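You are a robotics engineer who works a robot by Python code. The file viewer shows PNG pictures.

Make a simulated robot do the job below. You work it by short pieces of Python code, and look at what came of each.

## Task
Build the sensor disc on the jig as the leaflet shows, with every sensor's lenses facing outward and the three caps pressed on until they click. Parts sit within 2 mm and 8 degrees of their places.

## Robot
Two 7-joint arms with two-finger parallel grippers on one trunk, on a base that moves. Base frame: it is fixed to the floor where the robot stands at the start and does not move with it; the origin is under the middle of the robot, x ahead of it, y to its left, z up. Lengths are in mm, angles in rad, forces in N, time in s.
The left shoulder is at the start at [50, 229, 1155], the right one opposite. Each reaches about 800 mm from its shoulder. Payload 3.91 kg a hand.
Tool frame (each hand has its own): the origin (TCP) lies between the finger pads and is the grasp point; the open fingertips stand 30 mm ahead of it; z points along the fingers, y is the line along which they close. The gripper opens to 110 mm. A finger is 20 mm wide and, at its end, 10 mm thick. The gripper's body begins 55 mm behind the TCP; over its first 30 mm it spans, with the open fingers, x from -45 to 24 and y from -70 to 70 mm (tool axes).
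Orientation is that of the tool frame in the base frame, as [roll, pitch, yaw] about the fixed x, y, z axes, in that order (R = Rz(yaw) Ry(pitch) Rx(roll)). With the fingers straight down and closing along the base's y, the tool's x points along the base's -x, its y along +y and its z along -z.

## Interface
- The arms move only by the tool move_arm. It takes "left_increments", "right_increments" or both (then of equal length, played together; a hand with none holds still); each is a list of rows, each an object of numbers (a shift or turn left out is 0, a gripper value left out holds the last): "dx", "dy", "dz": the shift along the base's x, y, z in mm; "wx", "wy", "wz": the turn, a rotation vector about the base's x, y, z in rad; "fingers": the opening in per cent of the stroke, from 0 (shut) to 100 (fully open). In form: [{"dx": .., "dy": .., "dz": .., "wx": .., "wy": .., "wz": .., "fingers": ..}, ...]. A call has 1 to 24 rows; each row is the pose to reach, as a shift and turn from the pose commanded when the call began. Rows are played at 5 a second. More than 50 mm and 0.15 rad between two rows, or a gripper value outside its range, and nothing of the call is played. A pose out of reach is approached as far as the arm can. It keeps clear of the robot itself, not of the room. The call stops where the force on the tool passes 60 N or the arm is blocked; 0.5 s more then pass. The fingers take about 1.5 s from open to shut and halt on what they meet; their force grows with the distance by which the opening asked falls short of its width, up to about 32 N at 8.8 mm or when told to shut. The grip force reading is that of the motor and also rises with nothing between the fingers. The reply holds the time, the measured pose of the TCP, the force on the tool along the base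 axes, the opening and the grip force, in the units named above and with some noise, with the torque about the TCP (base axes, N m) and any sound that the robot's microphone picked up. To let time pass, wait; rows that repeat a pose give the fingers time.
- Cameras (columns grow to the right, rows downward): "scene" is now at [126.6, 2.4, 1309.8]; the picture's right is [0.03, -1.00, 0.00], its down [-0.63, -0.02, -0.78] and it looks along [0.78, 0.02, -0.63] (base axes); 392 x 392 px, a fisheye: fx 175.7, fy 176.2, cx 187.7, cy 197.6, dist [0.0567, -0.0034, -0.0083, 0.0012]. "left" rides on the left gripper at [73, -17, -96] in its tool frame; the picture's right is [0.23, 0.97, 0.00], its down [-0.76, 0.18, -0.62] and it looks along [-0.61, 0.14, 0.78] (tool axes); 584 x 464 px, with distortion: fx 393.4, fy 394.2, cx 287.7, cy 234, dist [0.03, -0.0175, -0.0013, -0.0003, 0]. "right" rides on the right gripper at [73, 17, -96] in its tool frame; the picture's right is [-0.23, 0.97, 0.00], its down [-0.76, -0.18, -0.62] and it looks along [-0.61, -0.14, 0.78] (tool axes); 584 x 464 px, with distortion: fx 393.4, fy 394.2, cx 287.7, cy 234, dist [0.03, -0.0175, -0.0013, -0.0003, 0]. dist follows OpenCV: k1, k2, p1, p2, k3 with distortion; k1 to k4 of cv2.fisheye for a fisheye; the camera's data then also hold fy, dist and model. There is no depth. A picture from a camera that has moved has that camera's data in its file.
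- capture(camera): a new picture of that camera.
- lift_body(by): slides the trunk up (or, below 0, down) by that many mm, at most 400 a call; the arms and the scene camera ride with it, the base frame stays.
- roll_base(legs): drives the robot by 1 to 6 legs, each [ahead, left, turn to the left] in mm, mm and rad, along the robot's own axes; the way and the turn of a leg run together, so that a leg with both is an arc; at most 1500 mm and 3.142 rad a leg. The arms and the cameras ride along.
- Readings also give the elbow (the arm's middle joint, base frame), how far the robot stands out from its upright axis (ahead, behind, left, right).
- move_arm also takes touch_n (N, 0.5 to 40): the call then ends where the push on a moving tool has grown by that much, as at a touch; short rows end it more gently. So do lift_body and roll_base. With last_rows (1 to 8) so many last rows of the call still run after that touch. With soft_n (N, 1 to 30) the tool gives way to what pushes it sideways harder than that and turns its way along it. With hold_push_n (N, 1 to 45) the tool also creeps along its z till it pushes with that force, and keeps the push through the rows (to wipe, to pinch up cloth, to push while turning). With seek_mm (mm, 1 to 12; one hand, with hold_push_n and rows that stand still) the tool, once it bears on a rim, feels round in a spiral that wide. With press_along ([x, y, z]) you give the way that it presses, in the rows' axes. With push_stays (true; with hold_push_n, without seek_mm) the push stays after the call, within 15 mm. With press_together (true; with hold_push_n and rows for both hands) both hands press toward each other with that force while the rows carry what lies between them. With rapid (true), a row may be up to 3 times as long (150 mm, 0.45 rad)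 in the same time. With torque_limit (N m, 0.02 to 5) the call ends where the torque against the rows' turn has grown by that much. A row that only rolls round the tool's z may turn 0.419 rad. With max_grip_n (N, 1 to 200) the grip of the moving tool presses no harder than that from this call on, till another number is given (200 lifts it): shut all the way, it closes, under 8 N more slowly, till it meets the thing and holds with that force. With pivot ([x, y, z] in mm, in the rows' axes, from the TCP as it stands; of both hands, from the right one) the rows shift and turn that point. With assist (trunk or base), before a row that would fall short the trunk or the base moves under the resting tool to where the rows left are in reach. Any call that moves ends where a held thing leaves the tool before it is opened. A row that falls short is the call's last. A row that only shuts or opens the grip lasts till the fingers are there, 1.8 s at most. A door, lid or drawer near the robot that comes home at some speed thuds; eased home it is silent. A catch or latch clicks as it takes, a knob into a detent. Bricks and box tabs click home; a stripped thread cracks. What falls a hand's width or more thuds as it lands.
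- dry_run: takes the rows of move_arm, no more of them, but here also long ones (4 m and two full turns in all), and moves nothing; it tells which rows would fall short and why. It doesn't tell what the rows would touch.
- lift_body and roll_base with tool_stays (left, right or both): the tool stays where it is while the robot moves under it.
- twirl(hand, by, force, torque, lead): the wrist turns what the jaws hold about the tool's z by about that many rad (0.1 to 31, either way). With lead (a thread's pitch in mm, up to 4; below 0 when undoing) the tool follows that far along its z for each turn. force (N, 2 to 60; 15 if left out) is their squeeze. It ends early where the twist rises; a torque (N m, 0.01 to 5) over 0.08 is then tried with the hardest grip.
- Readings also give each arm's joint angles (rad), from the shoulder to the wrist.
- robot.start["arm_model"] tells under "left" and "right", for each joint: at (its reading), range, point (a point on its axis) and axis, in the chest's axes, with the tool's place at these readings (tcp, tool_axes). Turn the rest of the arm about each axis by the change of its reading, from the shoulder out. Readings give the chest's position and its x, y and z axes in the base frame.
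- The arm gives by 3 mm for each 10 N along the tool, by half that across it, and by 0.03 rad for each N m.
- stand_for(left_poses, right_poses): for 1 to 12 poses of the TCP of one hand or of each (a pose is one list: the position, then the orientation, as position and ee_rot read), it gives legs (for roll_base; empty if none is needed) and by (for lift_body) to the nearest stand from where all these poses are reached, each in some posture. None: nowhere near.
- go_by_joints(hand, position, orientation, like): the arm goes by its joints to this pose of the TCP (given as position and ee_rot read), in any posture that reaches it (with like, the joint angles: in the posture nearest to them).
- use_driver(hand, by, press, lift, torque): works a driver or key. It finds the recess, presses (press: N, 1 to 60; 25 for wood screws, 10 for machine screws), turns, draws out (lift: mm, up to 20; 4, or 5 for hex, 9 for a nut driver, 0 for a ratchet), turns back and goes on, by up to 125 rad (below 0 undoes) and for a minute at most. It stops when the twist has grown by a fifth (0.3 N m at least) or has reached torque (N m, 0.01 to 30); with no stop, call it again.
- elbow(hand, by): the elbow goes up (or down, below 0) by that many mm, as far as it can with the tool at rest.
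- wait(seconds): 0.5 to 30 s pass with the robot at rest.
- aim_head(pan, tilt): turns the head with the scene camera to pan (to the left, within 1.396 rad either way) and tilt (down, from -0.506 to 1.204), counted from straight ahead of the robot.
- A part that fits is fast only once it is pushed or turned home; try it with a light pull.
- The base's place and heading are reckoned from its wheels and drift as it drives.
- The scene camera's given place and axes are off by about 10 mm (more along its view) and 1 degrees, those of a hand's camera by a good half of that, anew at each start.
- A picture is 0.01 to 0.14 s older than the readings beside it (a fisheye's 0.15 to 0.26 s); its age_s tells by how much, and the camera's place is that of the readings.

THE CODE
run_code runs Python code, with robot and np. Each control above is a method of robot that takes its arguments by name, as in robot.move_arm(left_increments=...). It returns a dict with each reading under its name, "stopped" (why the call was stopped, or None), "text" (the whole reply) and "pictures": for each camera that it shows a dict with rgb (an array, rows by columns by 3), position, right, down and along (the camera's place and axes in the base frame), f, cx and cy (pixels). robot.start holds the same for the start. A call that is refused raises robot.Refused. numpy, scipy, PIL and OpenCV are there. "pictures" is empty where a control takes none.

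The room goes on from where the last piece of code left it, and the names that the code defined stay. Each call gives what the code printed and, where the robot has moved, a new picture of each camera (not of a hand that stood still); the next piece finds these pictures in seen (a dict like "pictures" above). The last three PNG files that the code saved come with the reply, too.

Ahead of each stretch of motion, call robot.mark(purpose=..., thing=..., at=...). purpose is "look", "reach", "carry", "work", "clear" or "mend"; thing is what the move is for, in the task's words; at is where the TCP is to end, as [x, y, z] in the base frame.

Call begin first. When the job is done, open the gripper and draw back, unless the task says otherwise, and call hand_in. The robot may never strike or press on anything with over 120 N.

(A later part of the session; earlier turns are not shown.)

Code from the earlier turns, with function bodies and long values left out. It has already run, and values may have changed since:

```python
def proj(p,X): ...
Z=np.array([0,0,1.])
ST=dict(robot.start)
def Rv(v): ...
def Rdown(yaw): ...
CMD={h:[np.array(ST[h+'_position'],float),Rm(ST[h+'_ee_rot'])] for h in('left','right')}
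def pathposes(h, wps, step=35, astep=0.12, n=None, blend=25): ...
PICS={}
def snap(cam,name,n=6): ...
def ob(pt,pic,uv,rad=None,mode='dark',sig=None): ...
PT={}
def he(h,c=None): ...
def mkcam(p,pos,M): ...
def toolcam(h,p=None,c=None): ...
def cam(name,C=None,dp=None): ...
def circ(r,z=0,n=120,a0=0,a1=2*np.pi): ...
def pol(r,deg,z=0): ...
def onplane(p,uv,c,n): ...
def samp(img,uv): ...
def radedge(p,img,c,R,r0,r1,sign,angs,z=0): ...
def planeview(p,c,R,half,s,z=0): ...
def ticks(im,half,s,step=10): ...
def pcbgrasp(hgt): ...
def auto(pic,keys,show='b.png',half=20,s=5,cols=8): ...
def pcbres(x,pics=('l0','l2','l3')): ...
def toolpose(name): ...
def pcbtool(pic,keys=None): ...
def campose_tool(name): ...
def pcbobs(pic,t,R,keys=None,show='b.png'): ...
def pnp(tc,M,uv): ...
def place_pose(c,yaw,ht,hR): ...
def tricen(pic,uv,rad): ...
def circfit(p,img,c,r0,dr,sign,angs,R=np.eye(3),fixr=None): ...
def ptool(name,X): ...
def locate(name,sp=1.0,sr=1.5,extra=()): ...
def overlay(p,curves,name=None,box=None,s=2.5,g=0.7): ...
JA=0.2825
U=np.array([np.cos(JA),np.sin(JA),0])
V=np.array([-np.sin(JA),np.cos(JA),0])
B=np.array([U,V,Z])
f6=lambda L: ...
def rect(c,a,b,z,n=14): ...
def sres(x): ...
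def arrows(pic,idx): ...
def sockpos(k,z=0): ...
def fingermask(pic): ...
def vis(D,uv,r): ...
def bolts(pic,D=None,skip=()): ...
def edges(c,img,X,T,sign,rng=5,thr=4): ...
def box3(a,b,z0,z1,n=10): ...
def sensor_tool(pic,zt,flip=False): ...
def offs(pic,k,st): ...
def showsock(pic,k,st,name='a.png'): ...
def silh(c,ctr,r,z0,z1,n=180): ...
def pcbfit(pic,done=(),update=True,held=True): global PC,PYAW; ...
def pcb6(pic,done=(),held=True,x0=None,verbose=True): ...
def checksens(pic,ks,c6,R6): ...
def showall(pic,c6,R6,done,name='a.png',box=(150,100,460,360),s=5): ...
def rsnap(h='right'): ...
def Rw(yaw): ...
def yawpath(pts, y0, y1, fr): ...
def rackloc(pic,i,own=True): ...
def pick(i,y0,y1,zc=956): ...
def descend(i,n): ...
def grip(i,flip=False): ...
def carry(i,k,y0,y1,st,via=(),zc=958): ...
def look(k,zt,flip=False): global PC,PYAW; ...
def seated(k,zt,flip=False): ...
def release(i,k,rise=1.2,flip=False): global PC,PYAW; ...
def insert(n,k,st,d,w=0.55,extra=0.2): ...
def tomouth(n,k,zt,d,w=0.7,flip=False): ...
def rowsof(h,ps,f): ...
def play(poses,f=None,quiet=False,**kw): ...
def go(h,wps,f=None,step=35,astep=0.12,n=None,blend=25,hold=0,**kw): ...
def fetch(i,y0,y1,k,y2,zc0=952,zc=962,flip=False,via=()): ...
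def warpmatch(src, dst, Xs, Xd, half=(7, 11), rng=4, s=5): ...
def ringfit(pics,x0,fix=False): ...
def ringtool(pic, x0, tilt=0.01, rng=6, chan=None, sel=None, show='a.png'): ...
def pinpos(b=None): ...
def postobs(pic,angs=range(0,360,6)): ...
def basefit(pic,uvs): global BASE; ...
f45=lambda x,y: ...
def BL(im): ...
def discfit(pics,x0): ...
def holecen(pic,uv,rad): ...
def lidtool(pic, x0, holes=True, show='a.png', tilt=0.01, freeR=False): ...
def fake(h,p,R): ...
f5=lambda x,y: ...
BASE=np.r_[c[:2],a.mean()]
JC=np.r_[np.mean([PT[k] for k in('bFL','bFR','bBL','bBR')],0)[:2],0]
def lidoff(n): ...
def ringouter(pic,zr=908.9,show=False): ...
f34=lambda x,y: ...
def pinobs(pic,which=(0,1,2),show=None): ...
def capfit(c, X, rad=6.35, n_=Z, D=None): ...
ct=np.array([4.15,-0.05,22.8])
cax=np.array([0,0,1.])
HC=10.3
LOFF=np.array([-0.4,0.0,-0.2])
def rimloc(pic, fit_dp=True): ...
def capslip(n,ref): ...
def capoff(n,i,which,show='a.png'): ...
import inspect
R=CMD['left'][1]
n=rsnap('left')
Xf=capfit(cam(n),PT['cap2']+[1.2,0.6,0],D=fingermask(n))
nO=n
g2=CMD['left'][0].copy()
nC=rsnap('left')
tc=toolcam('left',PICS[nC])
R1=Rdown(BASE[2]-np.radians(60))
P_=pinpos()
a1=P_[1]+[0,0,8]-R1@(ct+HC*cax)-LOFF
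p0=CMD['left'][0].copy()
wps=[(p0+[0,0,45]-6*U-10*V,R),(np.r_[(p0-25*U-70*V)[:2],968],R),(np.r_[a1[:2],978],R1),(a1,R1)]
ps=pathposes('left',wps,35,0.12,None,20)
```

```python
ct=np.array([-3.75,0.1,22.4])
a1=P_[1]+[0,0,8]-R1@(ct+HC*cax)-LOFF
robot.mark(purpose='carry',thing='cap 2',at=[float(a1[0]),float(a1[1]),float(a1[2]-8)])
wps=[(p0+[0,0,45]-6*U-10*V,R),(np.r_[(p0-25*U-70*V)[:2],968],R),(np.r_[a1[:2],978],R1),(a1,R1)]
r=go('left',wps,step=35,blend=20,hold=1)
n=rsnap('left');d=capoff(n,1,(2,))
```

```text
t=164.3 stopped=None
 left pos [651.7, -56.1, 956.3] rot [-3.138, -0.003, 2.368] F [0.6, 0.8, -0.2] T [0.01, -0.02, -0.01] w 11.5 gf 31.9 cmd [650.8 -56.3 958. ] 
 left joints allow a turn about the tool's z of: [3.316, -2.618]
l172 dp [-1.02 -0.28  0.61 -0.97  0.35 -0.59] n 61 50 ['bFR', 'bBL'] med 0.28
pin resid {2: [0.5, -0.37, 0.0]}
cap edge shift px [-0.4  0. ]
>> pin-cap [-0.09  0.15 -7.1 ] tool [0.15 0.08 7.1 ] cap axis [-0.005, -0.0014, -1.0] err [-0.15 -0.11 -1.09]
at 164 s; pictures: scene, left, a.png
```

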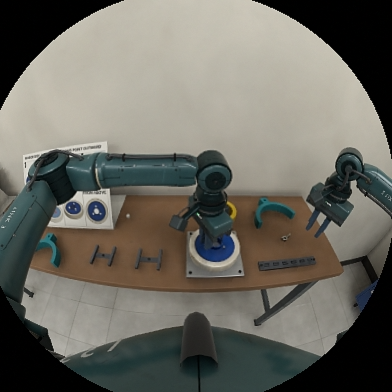

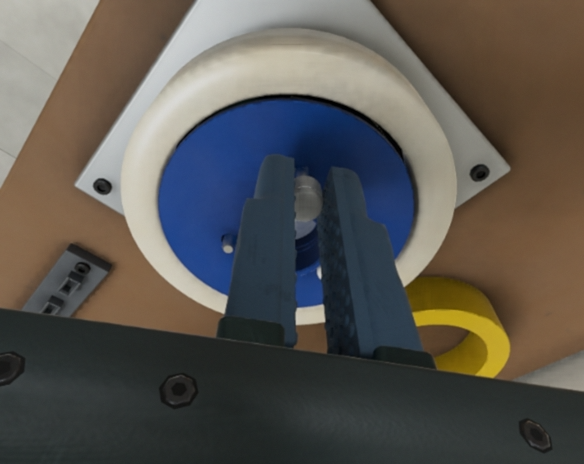

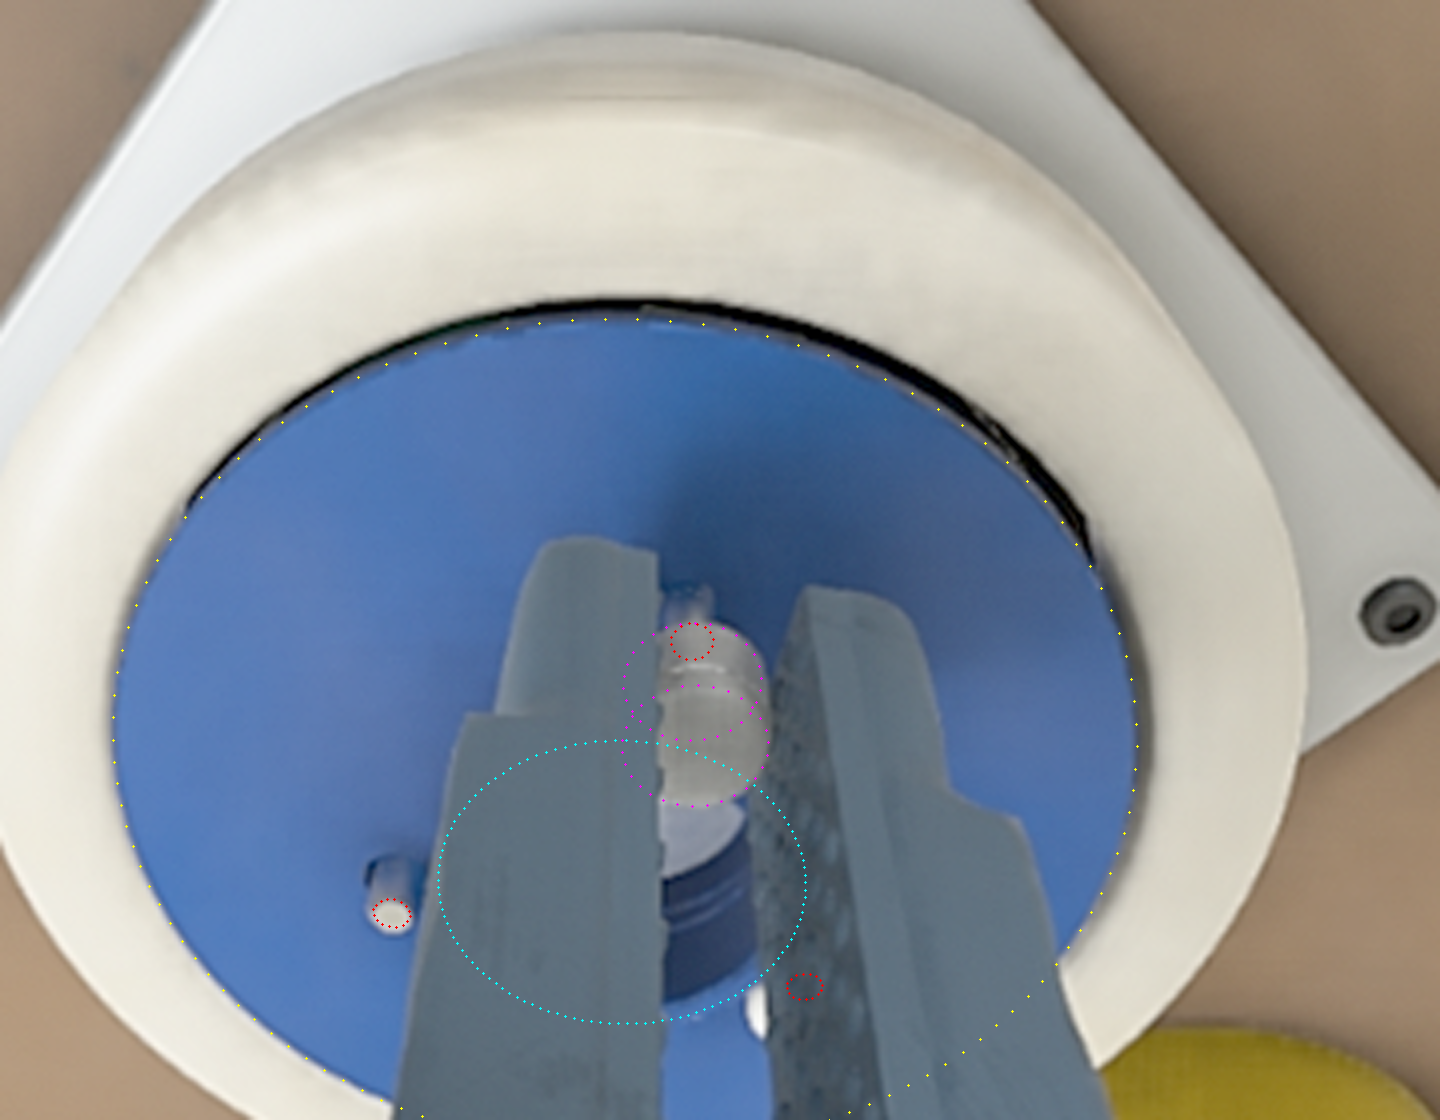

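```python
g=CMD['left'][0]+np.array([0.1,0.0,-6.3])
r=go('left',[(g,R1)],step=5,hold=0,touch_n=5)
n=rsnap('left');d=capoff(n,1,(2,))
```

```text
t=165.3 stopped=None
 left pos [651.3, -56.7, 952.2] rot [-3.138, -0.003, 2.368] F [0.3, 0.8, 0.4] T [-0.04, 0.02, 0.0] w 11.5 gf 32.5 cmd [650.9 -56.3 951.7] 
 left joints allow a turn about the tool's z of: [3.316, -2.618]
l173 dp [ 0.03 -0.2  -0.83 -0.95  0.33 -0.25] n 62 52 ['bFR', 'bBL'] med 0.26
pin resid {2: [0.5, -0.31, 0.0]}
cap edge shift px [-0.1  0. ]
>> pin-cap [-0.74  0.67 -1.56] tool [ 1.   -0.03  1.57] cap axis [-0.005, -0.0014, -1.0] err [ 0.4  -0.63 -0.33]
at 165 s; pictures: scene, left, a.png
```

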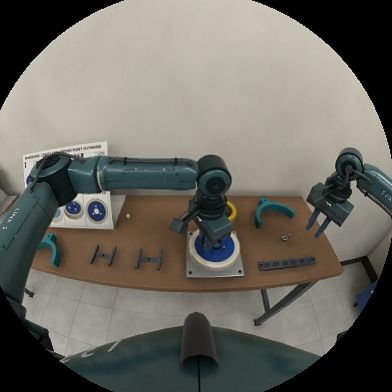

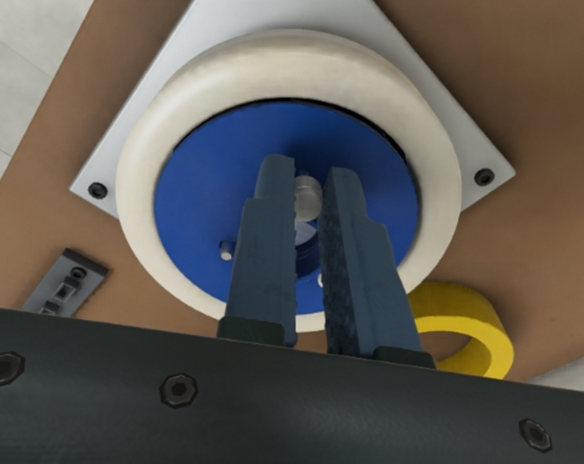

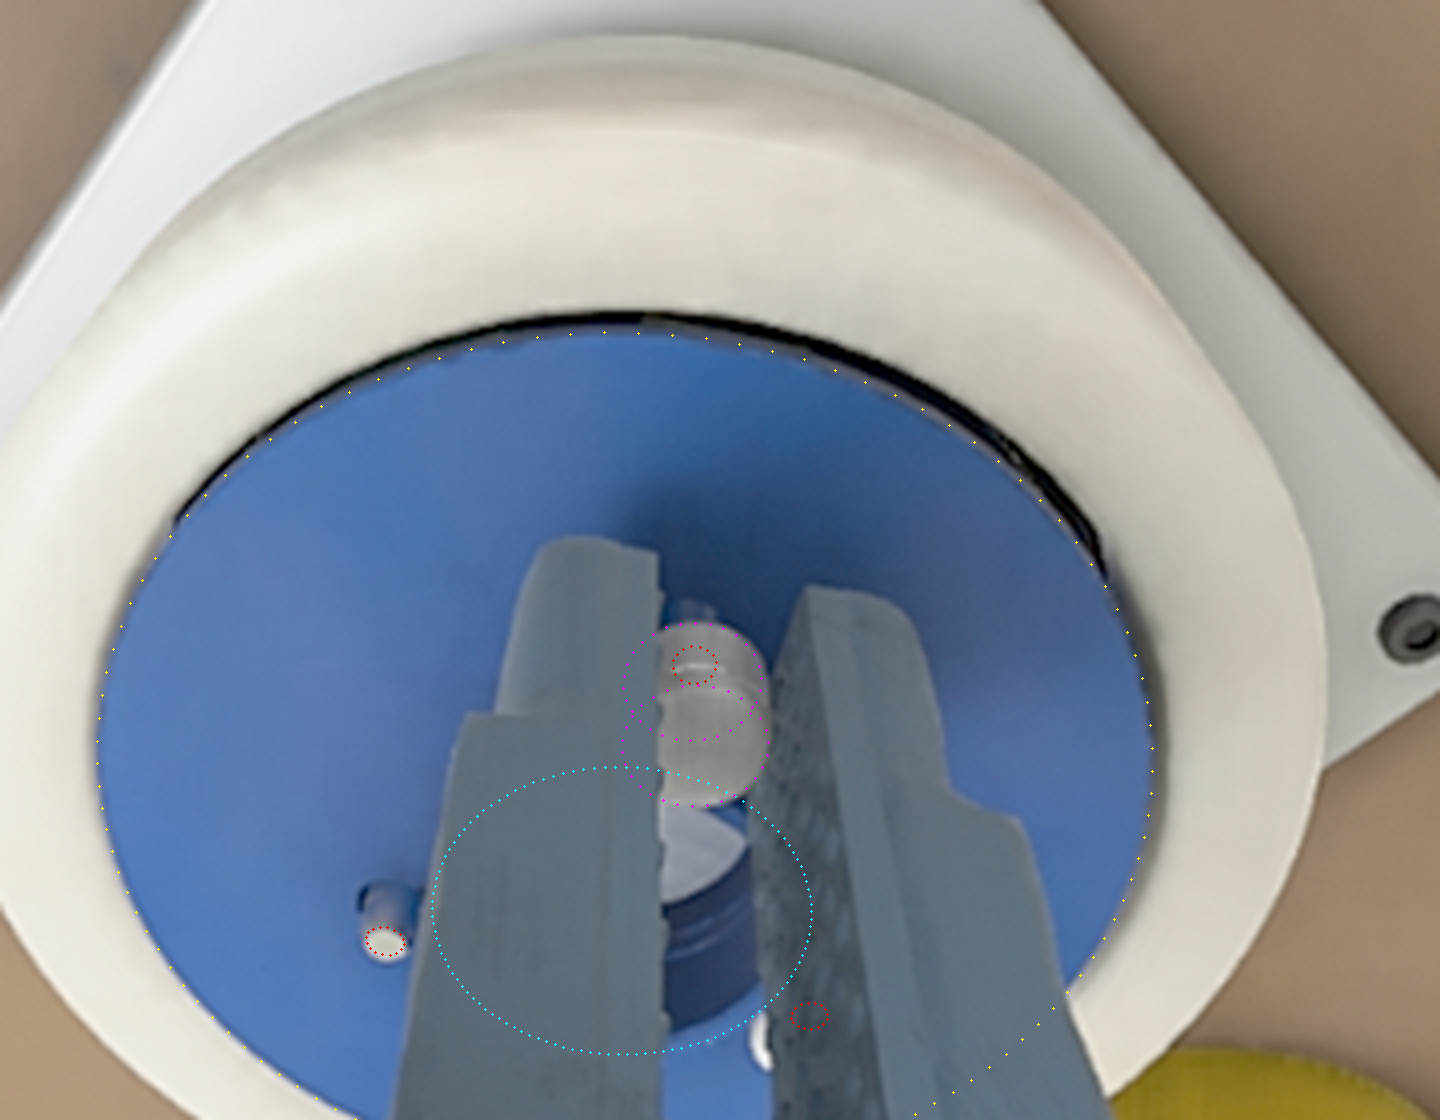

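```python
g=CMD['left'][0]+np.array([-0.35,0.32,0]);ztip=g[2]-1.5
robot.mark(purpose='work',thing='cap 2',at=[float(g[0]),float(g[1]),float(ztip-6.1)])
r=play({'left':[(np.r_[g[:2],ztip+dz],R1) for dz in(0.5,-1.5,-3.6,-5.7,-7.8,-7.8)]},touch_n=12)
n=rsnap('left');d=capoff(n,1,(2,))
```

```text
t=166.7 stopped=None
 left pos [652.0, -56.3, 943.0] rot [-3.138, 0.004, 2.366] F [2.8, -2.2, 1.1] T [-0.03, -0.08, 0.01] w 11.5 gf 31.9 cmd [650.6 -55.9 942.4] 
 left joints allow a turn about the tool's z of: [3.316, -2.618]
l174 dp [-1.62 -0.27  0.2  -0.83  0.52  0.33] n 64 52 ['bFR', 'bBL'] med 0.24
pin resid {2: [0.19, -0.31, 0.0]}
cap edge shift px [-0.2  0. ]
>> pin-cap [0.06 0.51 6.58] tool [ 0.28  0.38 -6.59] cap axis [-0.0002, -0.0062, -1.0] err [-0.21 -0.63  0.8 ]
at 167 s; pictures: scene, left, a.png
```

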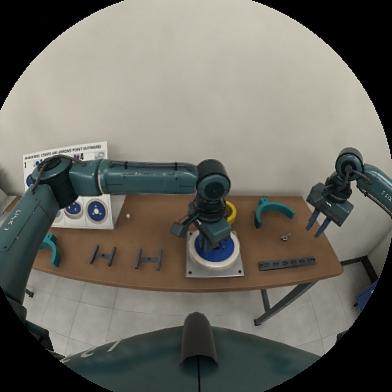

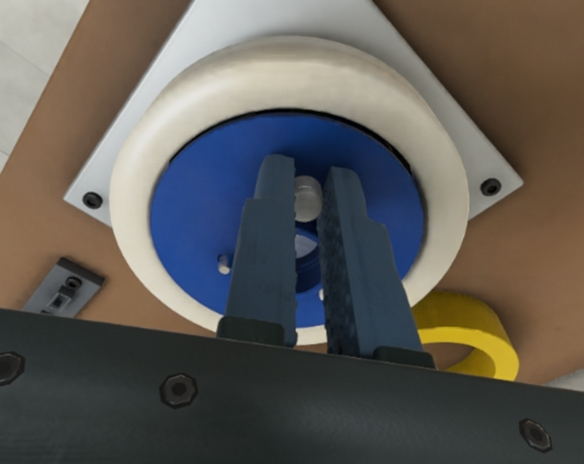

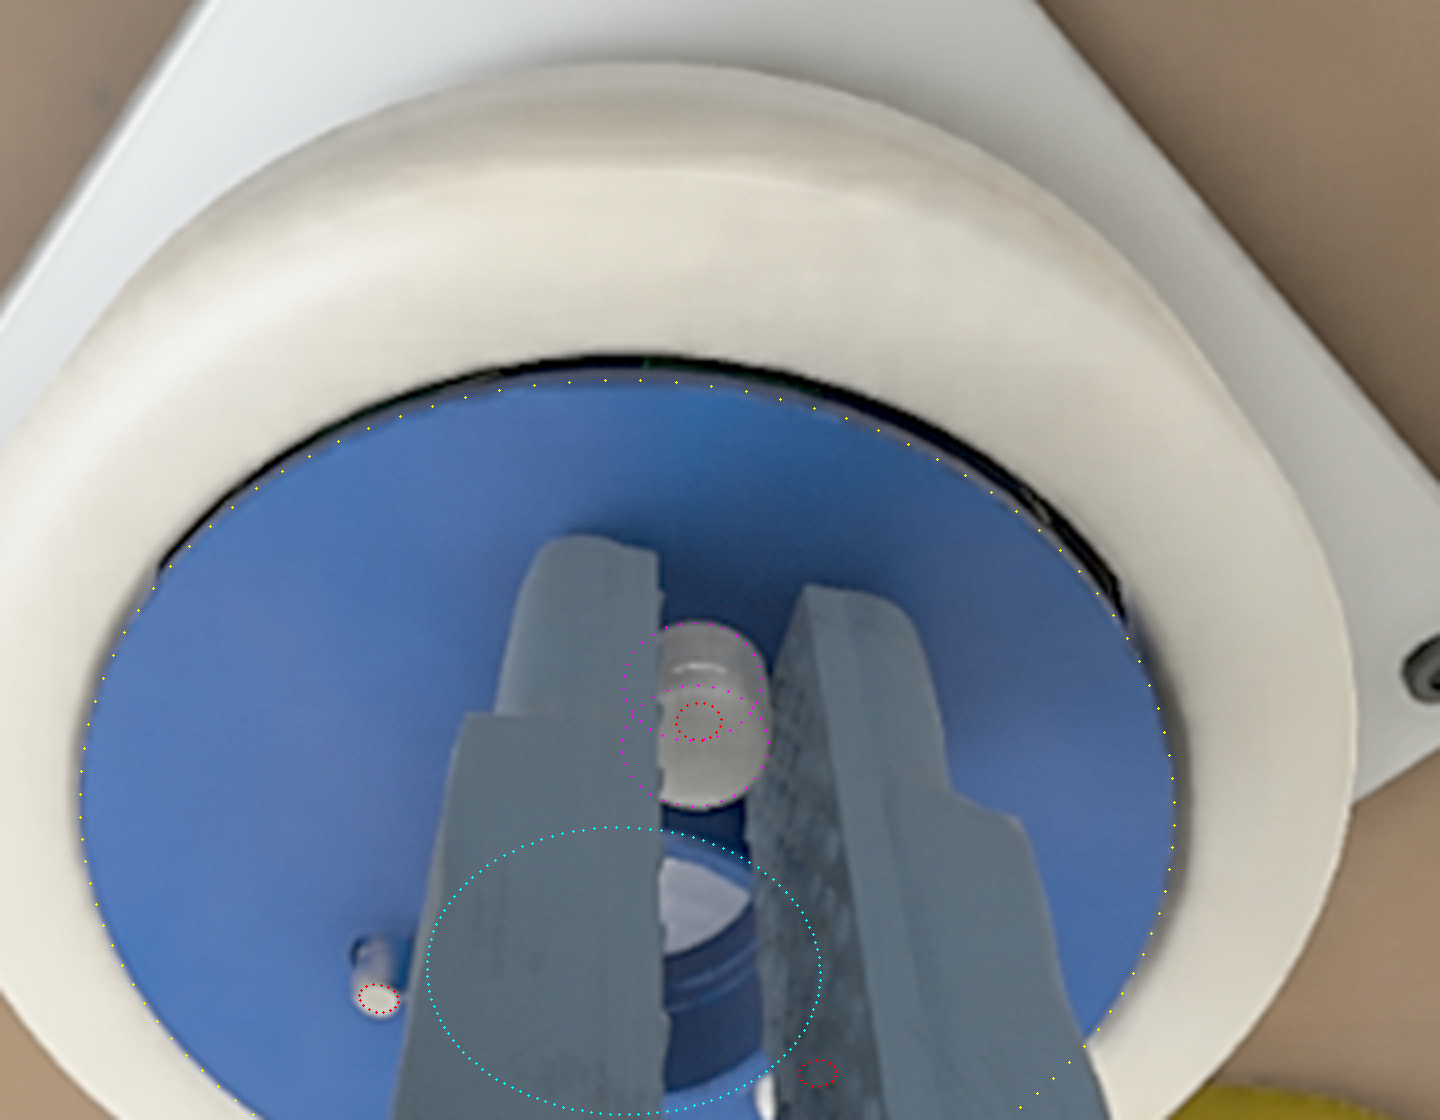

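```python
g=CMD['left'][0]+np.array([0.35,-0.3,0])
r=play({'left':[(g-[0,0,dz],R1) for dz in(1.6,3.2,4.8,6.4,6.4,6.4)]},touch_n=25)
n=rsnap('left');d=capoff(n,1,(2,))
```

```text
t=168.1 stopped=None
 left pos [650.6, -56.7, 941.4] rot [-3.141, 0.002, 2.366] F [-2.0, 1.3, 14.0] T [0.05, 0.05, -0.03] w 11.5 gf 32.3 cmd [650.9 -56.2 936. ] 
 left_mean force: [-1.03, 1.63, 12.84] | right_mean force: [-0.46, 0.25, 0.0] | left joints allow a turn about the tool's z of: [3.316, -3.142] | heard: snap
l175 dp [ 0.24 -0.32  0.56 -2.01  0.59  1.03] n 64 50 ['bFR', 'bBL'] med 0.25
pin resid {2: [0.06, -0.25, 0.0]}
cap edge shift px [-0.2  0. ]
>> pin-cap [-0.42  0.87  7.83] tool [ 0.89  0.31 -7.84] cap axis [0.0004, -0.0038, -1.0] err [-0.09 -0.77  5.96]
at 168 s; pictures: scene, a.png
```

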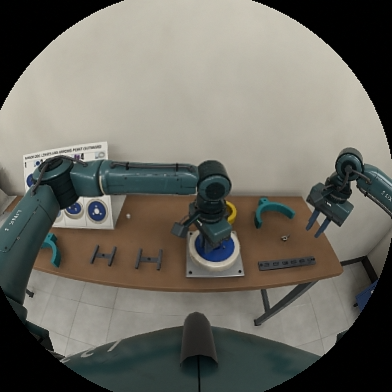

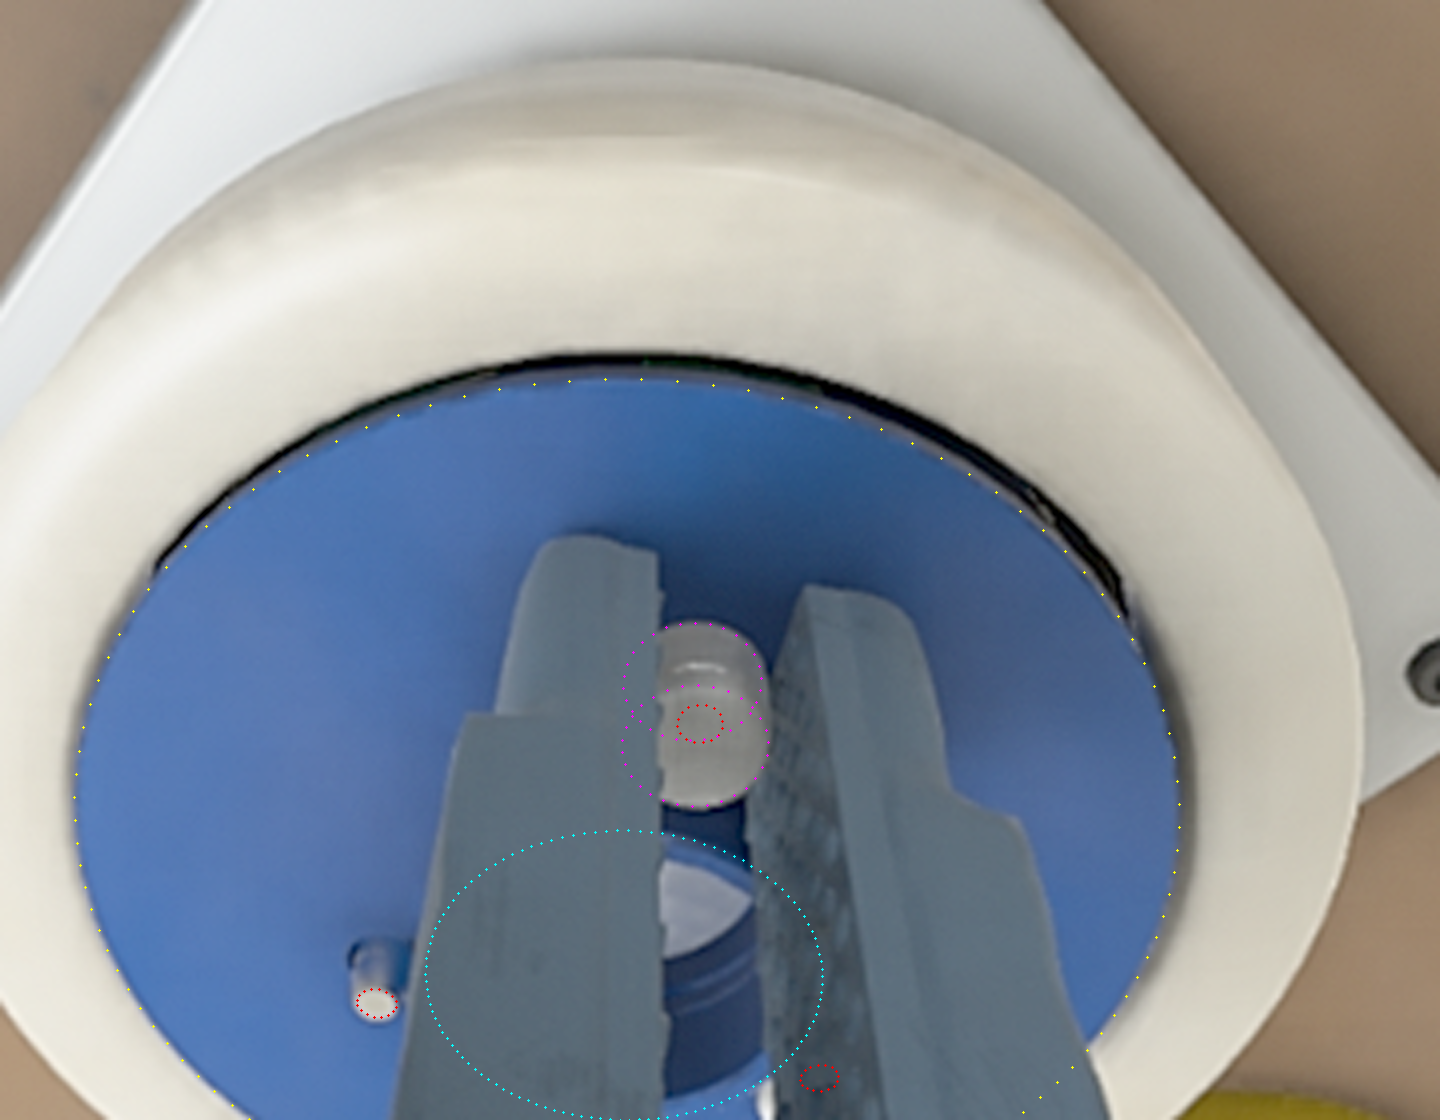

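```python
g=np.r_[CMD['left'][0][:2],943.7]
r=play({'left':[(g-[0,0,3],R1),(g,R1),(g,R1),(g,R1),(g,R1)]})
n=rsnap('left');d=capoff(n,1,(2,))
```

```text
t=169.2 stopped=None
 left pos [650.8, -56.8, 941.4] rot [-3.139, -0.001, 2.366] F [-0.2, -1.6, -2.7] T [0.02, -0.01, 0.06] w 11.5 gf 32.1 cmd [650.9 -56.2 943.7] 
 left_mean force: [0.83, -0.75, -2.2] | right_mean force: [-0.01, 0.2, -0.17] | left joints allow a turn about the tool's z of: [3.316, -2.618]
l176 dp [ 0.19 -0.28  0.62 -1.55  0.42  0.61] n 64 50 ['bFR', 'bBL'] med 0.25
pin resid {2: [0.19, -0.25, 0.0]}
cap edge shift px [-0.2  0. ]
>> pin-cap [-0.47  0.9   7.78] tool [ 0.96  0.29 -7.78] cap axis [-0.0029, -0.0027, -1.0] err [ 0.06 -0.83 -1.68]
at 169 s; pictures: scene, a.png
```

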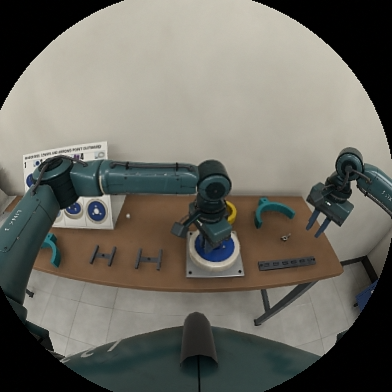

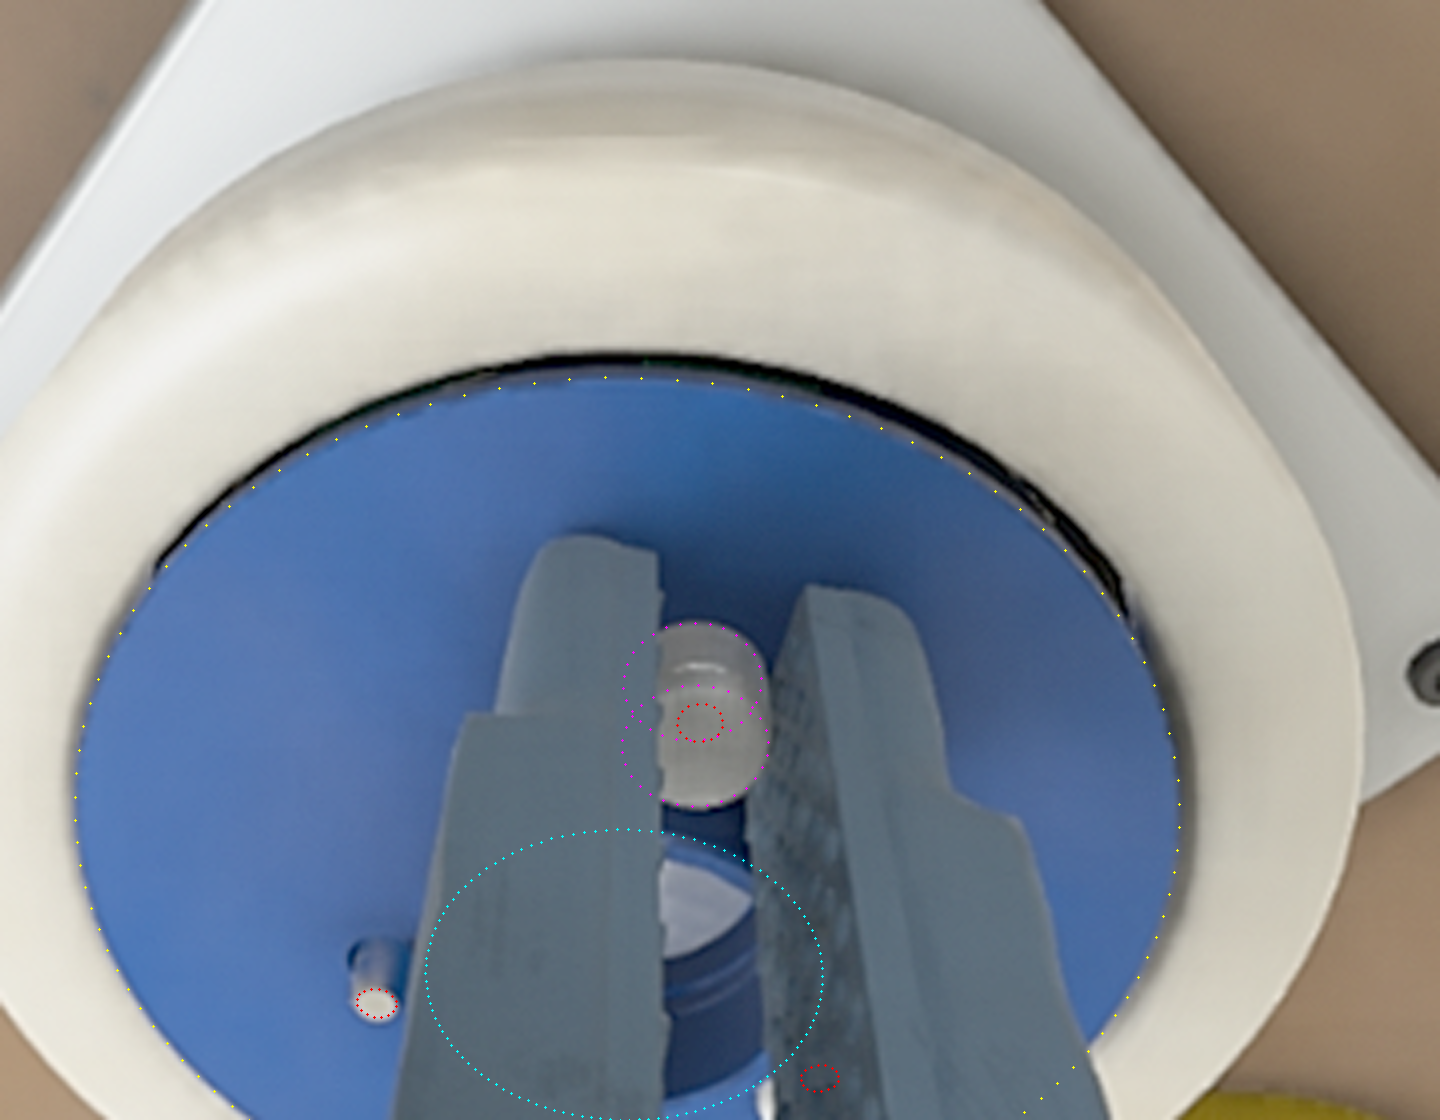

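```python
tc=toolcam('left',PICS[nO]);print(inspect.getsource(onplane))
for uv in[(710,240),(612,490),(612,530)]:
    u=np.array([230+uv[0]/6-.4,130+uv[1]/6-.4]);print(onplane(tc,[u],np.array([0,11.75,0]),np.array([0,1.,0])))
print(onplane(tc,[np.array([230+281/6-.4,130+150/6-.4])],np.array([0,-11.75,0]),np.array([0,1.,0])))
bp=lambda u,v,z:JC+u*U+v*V+z*Z
edge=np.array([bp(85+143*s,338+6*s,863+261*s) for s in np.linspace(0,1,60)]);foot=np.array([bp(u,338+(u-85)*0.042,858.6) for u in np.linspace(85,372,40)])
overlay('l166',[edge,foot],'a.png',None,1.6)
snap('scene','s30');overlay('s30',[edge,foot,PT['cap1']+circ(6.4,0,8)],'b.png',(0,120,260,300),4.5)
print({k:ST[k] for k in ST if 'elbow' in k or 'chest' in k or 'joint' in k})
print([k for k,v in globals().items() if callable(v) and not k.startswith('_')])
```

```text
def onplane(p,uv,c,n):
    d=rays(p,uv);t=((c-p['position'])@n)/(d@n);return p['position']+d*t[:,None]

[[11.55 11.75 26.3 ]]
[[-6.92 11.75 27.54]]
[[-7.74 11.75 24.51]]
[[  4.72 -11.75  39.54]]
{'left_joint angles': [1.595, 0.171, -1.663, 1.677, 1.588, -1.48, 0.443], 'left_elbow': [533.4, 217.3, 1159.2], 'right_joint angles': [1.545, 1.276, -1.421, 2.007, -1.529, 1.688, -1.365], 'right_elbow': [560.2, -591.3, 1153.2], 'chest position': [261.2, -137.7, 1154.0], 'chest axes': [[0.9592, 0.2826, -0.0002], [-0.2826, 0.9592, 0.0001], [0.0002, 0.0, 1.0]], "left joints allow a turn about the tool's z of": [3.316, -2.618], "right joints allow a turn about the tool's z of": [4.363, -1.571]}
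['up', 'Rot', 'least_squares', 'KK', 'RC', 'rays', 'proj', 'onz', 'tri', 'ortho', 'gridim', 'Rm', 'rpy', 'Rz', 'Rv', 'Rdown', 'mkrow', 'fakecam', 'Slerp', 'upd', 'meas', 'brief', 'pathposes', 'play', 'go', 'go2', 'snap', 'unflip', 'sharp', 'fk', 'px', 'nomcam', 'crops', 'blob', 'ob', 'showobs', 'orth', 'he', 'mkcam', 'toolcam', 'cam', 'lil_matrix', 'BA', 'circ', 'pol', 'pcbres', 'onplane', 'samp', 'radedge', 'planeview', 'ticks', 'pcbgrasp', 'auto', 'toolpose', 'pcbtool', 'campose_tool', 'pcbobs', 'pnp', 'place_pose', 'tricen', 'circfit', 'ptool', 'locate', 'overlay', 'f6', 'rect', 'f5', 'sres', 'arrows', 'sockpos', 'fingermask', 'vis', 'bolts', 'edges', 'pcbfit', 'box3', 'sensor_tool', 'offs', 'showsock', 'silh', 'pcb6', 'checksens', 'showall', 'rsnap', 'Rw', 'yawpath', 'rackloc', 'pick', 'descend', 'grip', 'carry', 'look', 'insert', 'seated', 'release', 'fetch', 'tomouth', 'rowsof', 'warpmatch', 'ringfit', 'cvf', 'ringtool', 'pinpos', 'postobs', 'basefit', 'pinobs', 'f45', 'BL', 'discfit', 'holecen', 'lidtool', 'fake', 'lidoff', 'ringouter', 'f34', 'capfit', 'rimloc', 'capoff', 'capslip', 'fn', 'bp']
at 169 s; pictures: a.png, b.png
```

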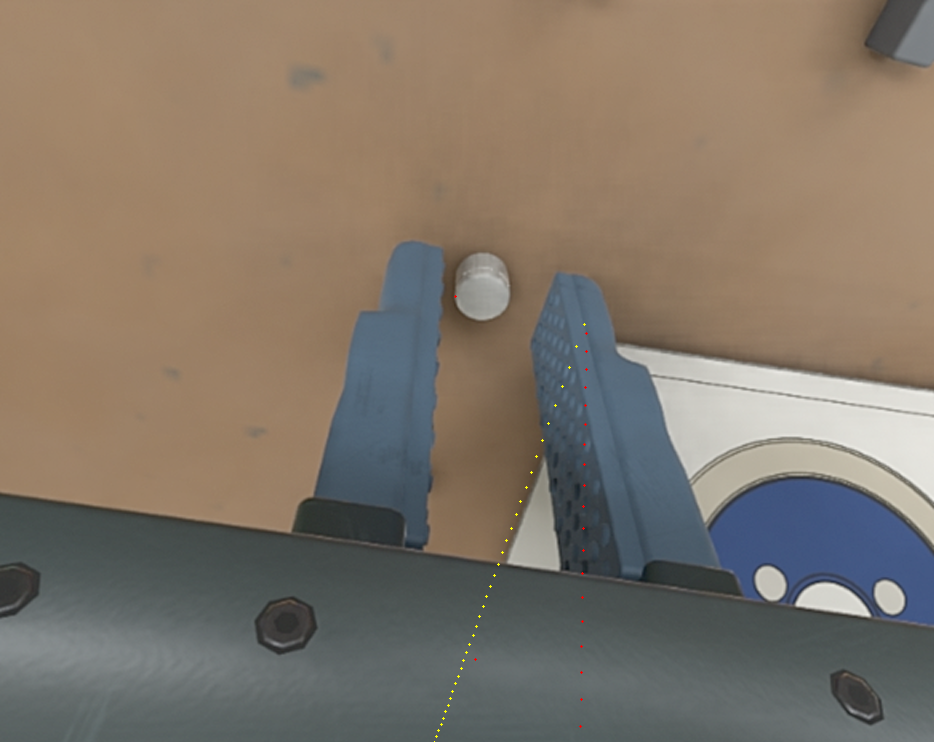

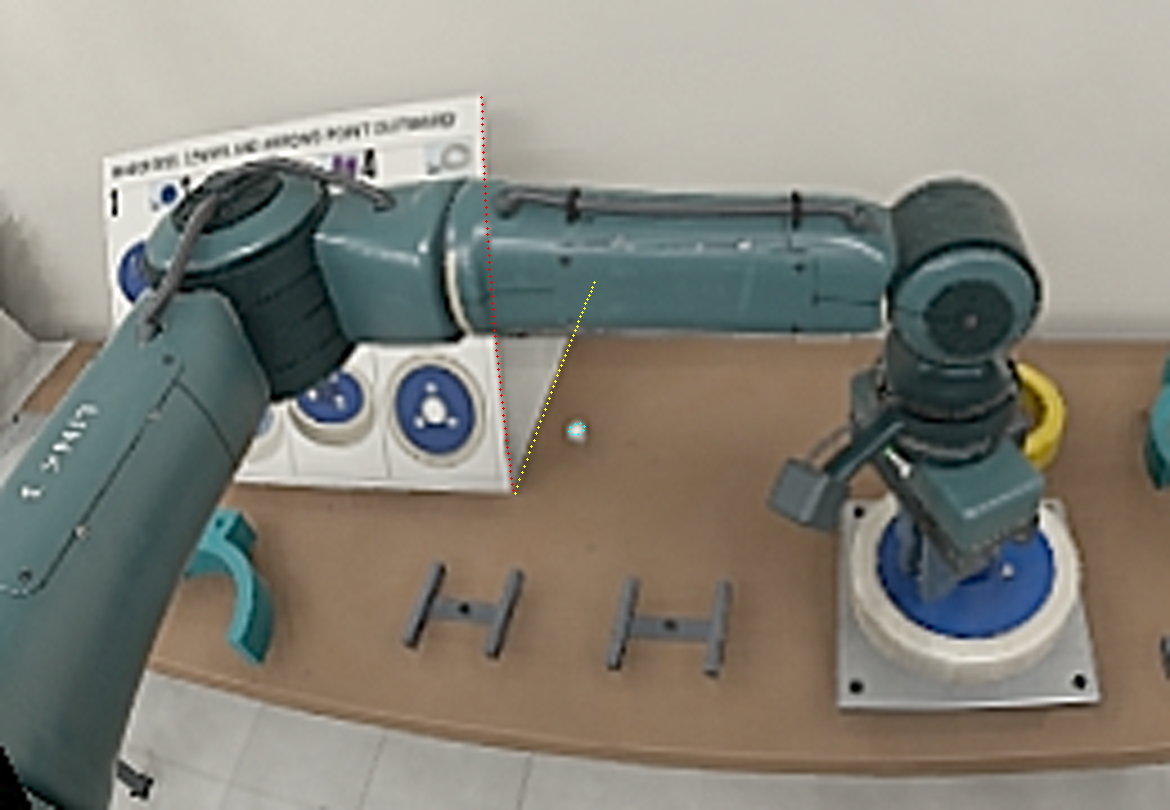

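```python
LEAN=np.radians(12)
def Rlean(yaw): return Rdown(yaw)@Rv(np.array([0,-LEAN,0]))
R3=Rlean(JA+np.pi/2);print('tool z in bench',B@R3[:,2] if B.shape==(3,3) and np.allclose(B[0],U) else R3[:,2]@B,'tool x z',R3[2,0])
Bm=np.array([U,V,Z])
ct3=np.array([-5,0,24.2]);g3=PT['cap1']-R3@ct3;print(g3,'lowest corner above table',(g3+R3@[9.7,0,30])[2]-858.6)
hv=g3+[0,0,16]-3*V;p0=CMD['left'][0].copy()
wps=[(np.r_[p0[:2],980],R1),(bp(146,262,950),R3),(hv,R3)]
body=np.array([[x,y,z] for x in(-45,24) for y in(-60,0,60) for z in(-55,-85,-110)]+[[45*np.cos(a),45*np.sin(a),z] for a in np.arange(0,6.28,.3) for z in(-110,-150)]+[[70*np.cos(a),70*np.sin(a),z] for a in np.arange(0,6.28,.3) for z in(-170,-210)])
ps=pathposes('left',wps,35,0.17,None,20);print(len(ps))
for p,Rr in ps:
    q=(p+body@Rr.T-JC)@Bm.T;print((Bm@(p-JC)).round(0),round(np.degrees(np.arctan2(-Rr[1,0],-Rr[0,0])-JA)),'max v',q[:,1].max().round())
print(robot.dry_run(left_increments=rowsof('left',ps,None))['text'])
R2=Rlean(BASE[2]+np.radians(60));cax3=R3.T@[0,0,-1.];a2=P_[2]+[0,0,8]-R2@(ct3+HC*cax3)
print(robot.dry_run(left_increments=rowsof('left',[wps[0],(bp(146,262,950),R3),(g3,R3),(bp(140,250,960),R3),(a2+[0,0,22],R2),(a2,R2),(a2-[0,0,22],R2)],None))['text'])
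```

```text
tool z in bench [ 0.    0.21 -0.98] tool x z -0.20791169081775931
[734.08 242.12 891.6 ] lowest corner above table 1.6357349001713146
23
[-15.  27. 955.] -61 max v 97.0
[-12.  31. 975.] -61 max v 100.0
[ -6.  40. 978.] -53 max v 109.0
[  2.  52. 977.] -45 max v 120.0
[ 11.  65. 975.] -37 max v 131.0
[ 20.  77. 974.] -29 max v 142.0
[ 28.  90. 972.] -20 max v 153.0
[ 37. 103. 970.] -12 max v 163.0
[ 46. 116. 969.] -4 max v 173.0
[ 54. 128. 967.] 4 max v 186.0
[ 63. 141. 965.] 12 max v 203.0
[ 72. 154. 964.] 20 max v 219.0
[ 81. 166. 962.] 28 max v 233.0
[ 89. 179. 961.] 36 max v 245.0
[ 98. 192. 959.] 45 max v 257.0
[107. 205. 957.] 53 max v 266.0
[115. 217. 956.] 61 max v 275.0
[124. 230. 954.] 69 max v 282.0
[133. 243. 952.] 77 max v 288.0
[141. 255. 949.] 86 max v 292.0
[146. 269. 937.] 90 max v 302.0
[148. 281. 918.] 90 max v 314.0
[148. 287. 908.] 90 max v 320.0
every row is in reach
every row is in reach
at 169 s; pictures: scene
```

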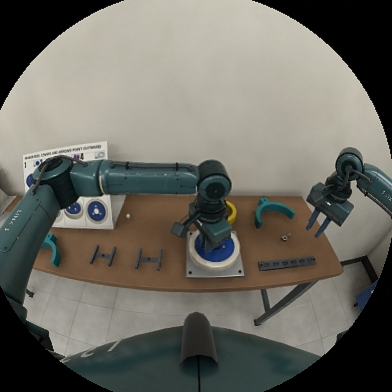

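```python
robot.mark(purpose='clear',thing='cap 2',at=[float(p0[0]),float(p0[1]),978.0])
r=play({'left':[(p0-[0,0,1.2],R1)]*2},{'left':21})
n2=rsnap('left')
robot.mark(purpose='reach',thing='cap 3',at=[float(x) for x in g3])
r=go('left',wps,f=21,step=35,astep=0.17,blend=20,hold=1)
n=rsnap('left');Xf=capfit(cam(n),PT['cap1']);print(n,Xf-PT['cap1'],ptool(n,Xf),ST['left_elbow'])
overlay(n,[Xf+circ(6.35,0,30),edge,np.array([PT['lc']])],'a.png',None,1.8)
overlay(n2,[],'b.png',(130,20,490,340),3);
```

```text
t=170.2 stopped=None
 left pos [651.2, -56.8, 942.0] rot [-3.139, -0.001, 2.366] F [-1.0, 0.4, 0.1] T [-0.01, 0.0, 0.01] w 23.5 gf 0.0 cmd [650.9 -56.2 942.5] 
 left joints allow a turn about the tool's z of: [3.316, -2.618]
t=175.2 stopped=None
 left pos [735.7, 237.8, 908.0] rot [-3.141, 0.21, -1.291] F [0.1, 0.1, 0.6] T [0.01, 0.03, 0.0] w 23.5 gf 0.1 cmd [734.9 239.2 907.6] 
 left joints allow a turn about the tool's z of: [5.236, -0.698]
cap [730.96 252.25 868.97] r 6.34 n 45 med 0.056
l178 [-0.36  0.6   0.  ] [-6.73  0.59 41.34] [474.8, 305.9, 1151.5]
at 175 s; pictures: scene, left, a.png, b.png
```

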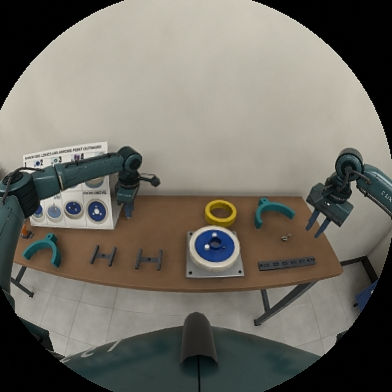

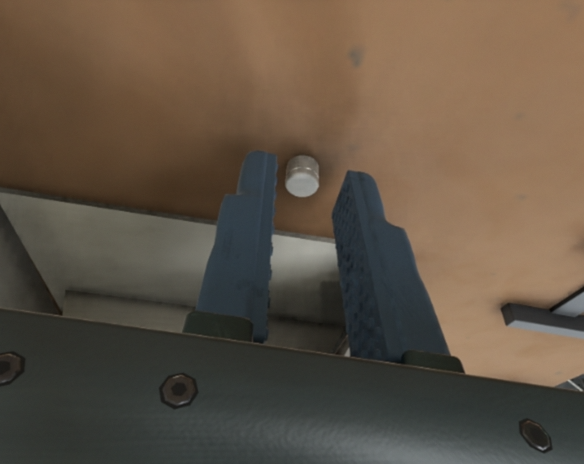

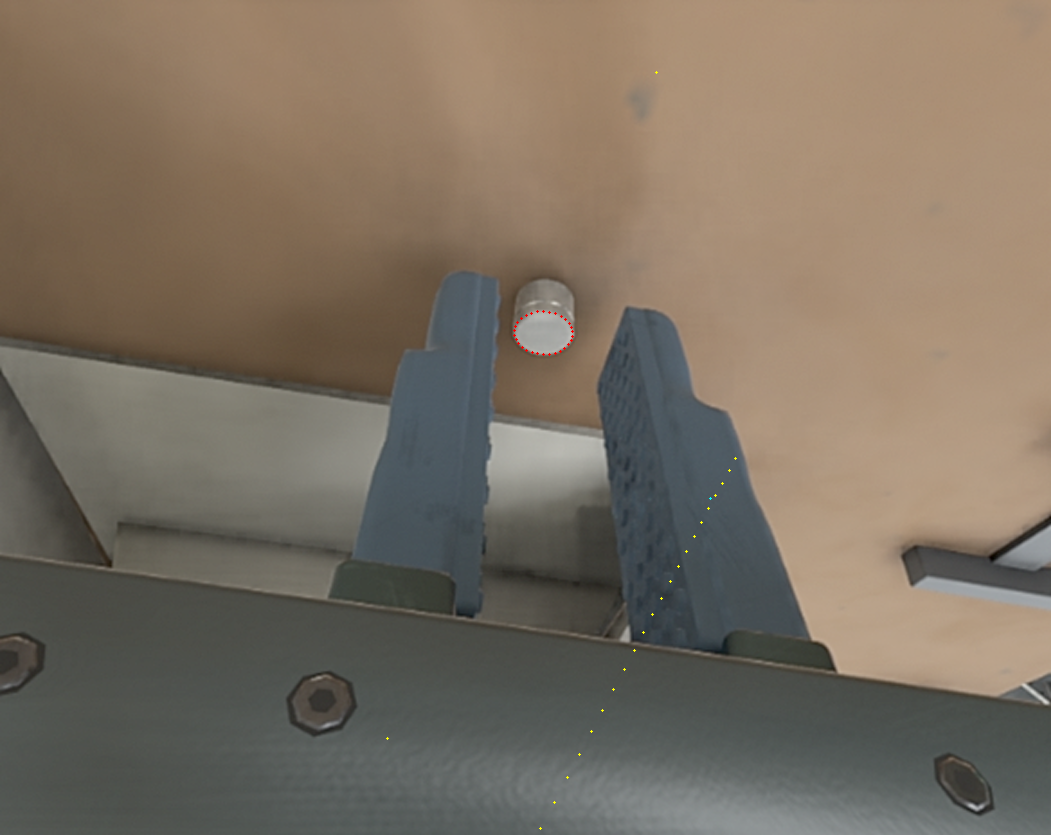

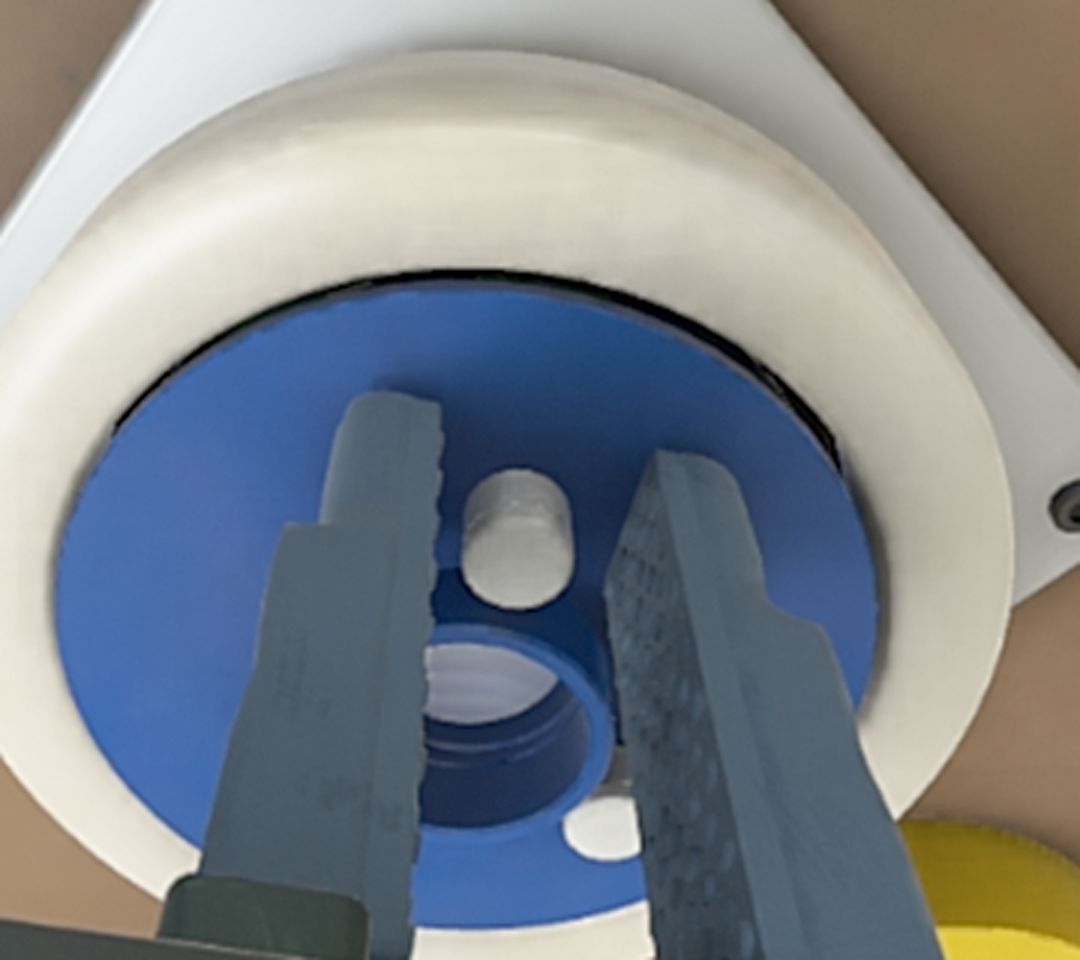

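```python
nH=n;XH=Xf
g3=CMD['left'][0]+R3@np.array([-1.2,0.45,16.4]);print(g3)
r=go('left',[(g3,R3)],step=8,hold=1,touch_n=4)
n=rsnap('left');Xf=capfit(cam(n),PT['cap1'],D=fingermask(n));print(n,ptool(n,Xf))
overlay(n,[Xf+circ(6.35,0,30),Xf+circ(6.35,-10.3,30)],'a.png',(230,130,400,260),6);
```

```text
[733.21 243.51 891.8 ]
t=176.4 stopped=None
 left pos [733.6, 243.6, 891.5] rot [-3.141, 0.209, -1.291] F [-0.8, 0.0, 0.7] T [0.0, -0.02, 0.01] w 23.5 gf 0.1 cmd [733.2 243.5 891.8] 
 left joints allow a turn about the tool's z of: [5.236, -0.698]
cap [730.73 252.9  868.97] r 6.29 n 45 med 0.075
l179 [-4.85  0.2  24.06]
at 176 s; pictures: scene, left, a.png
```

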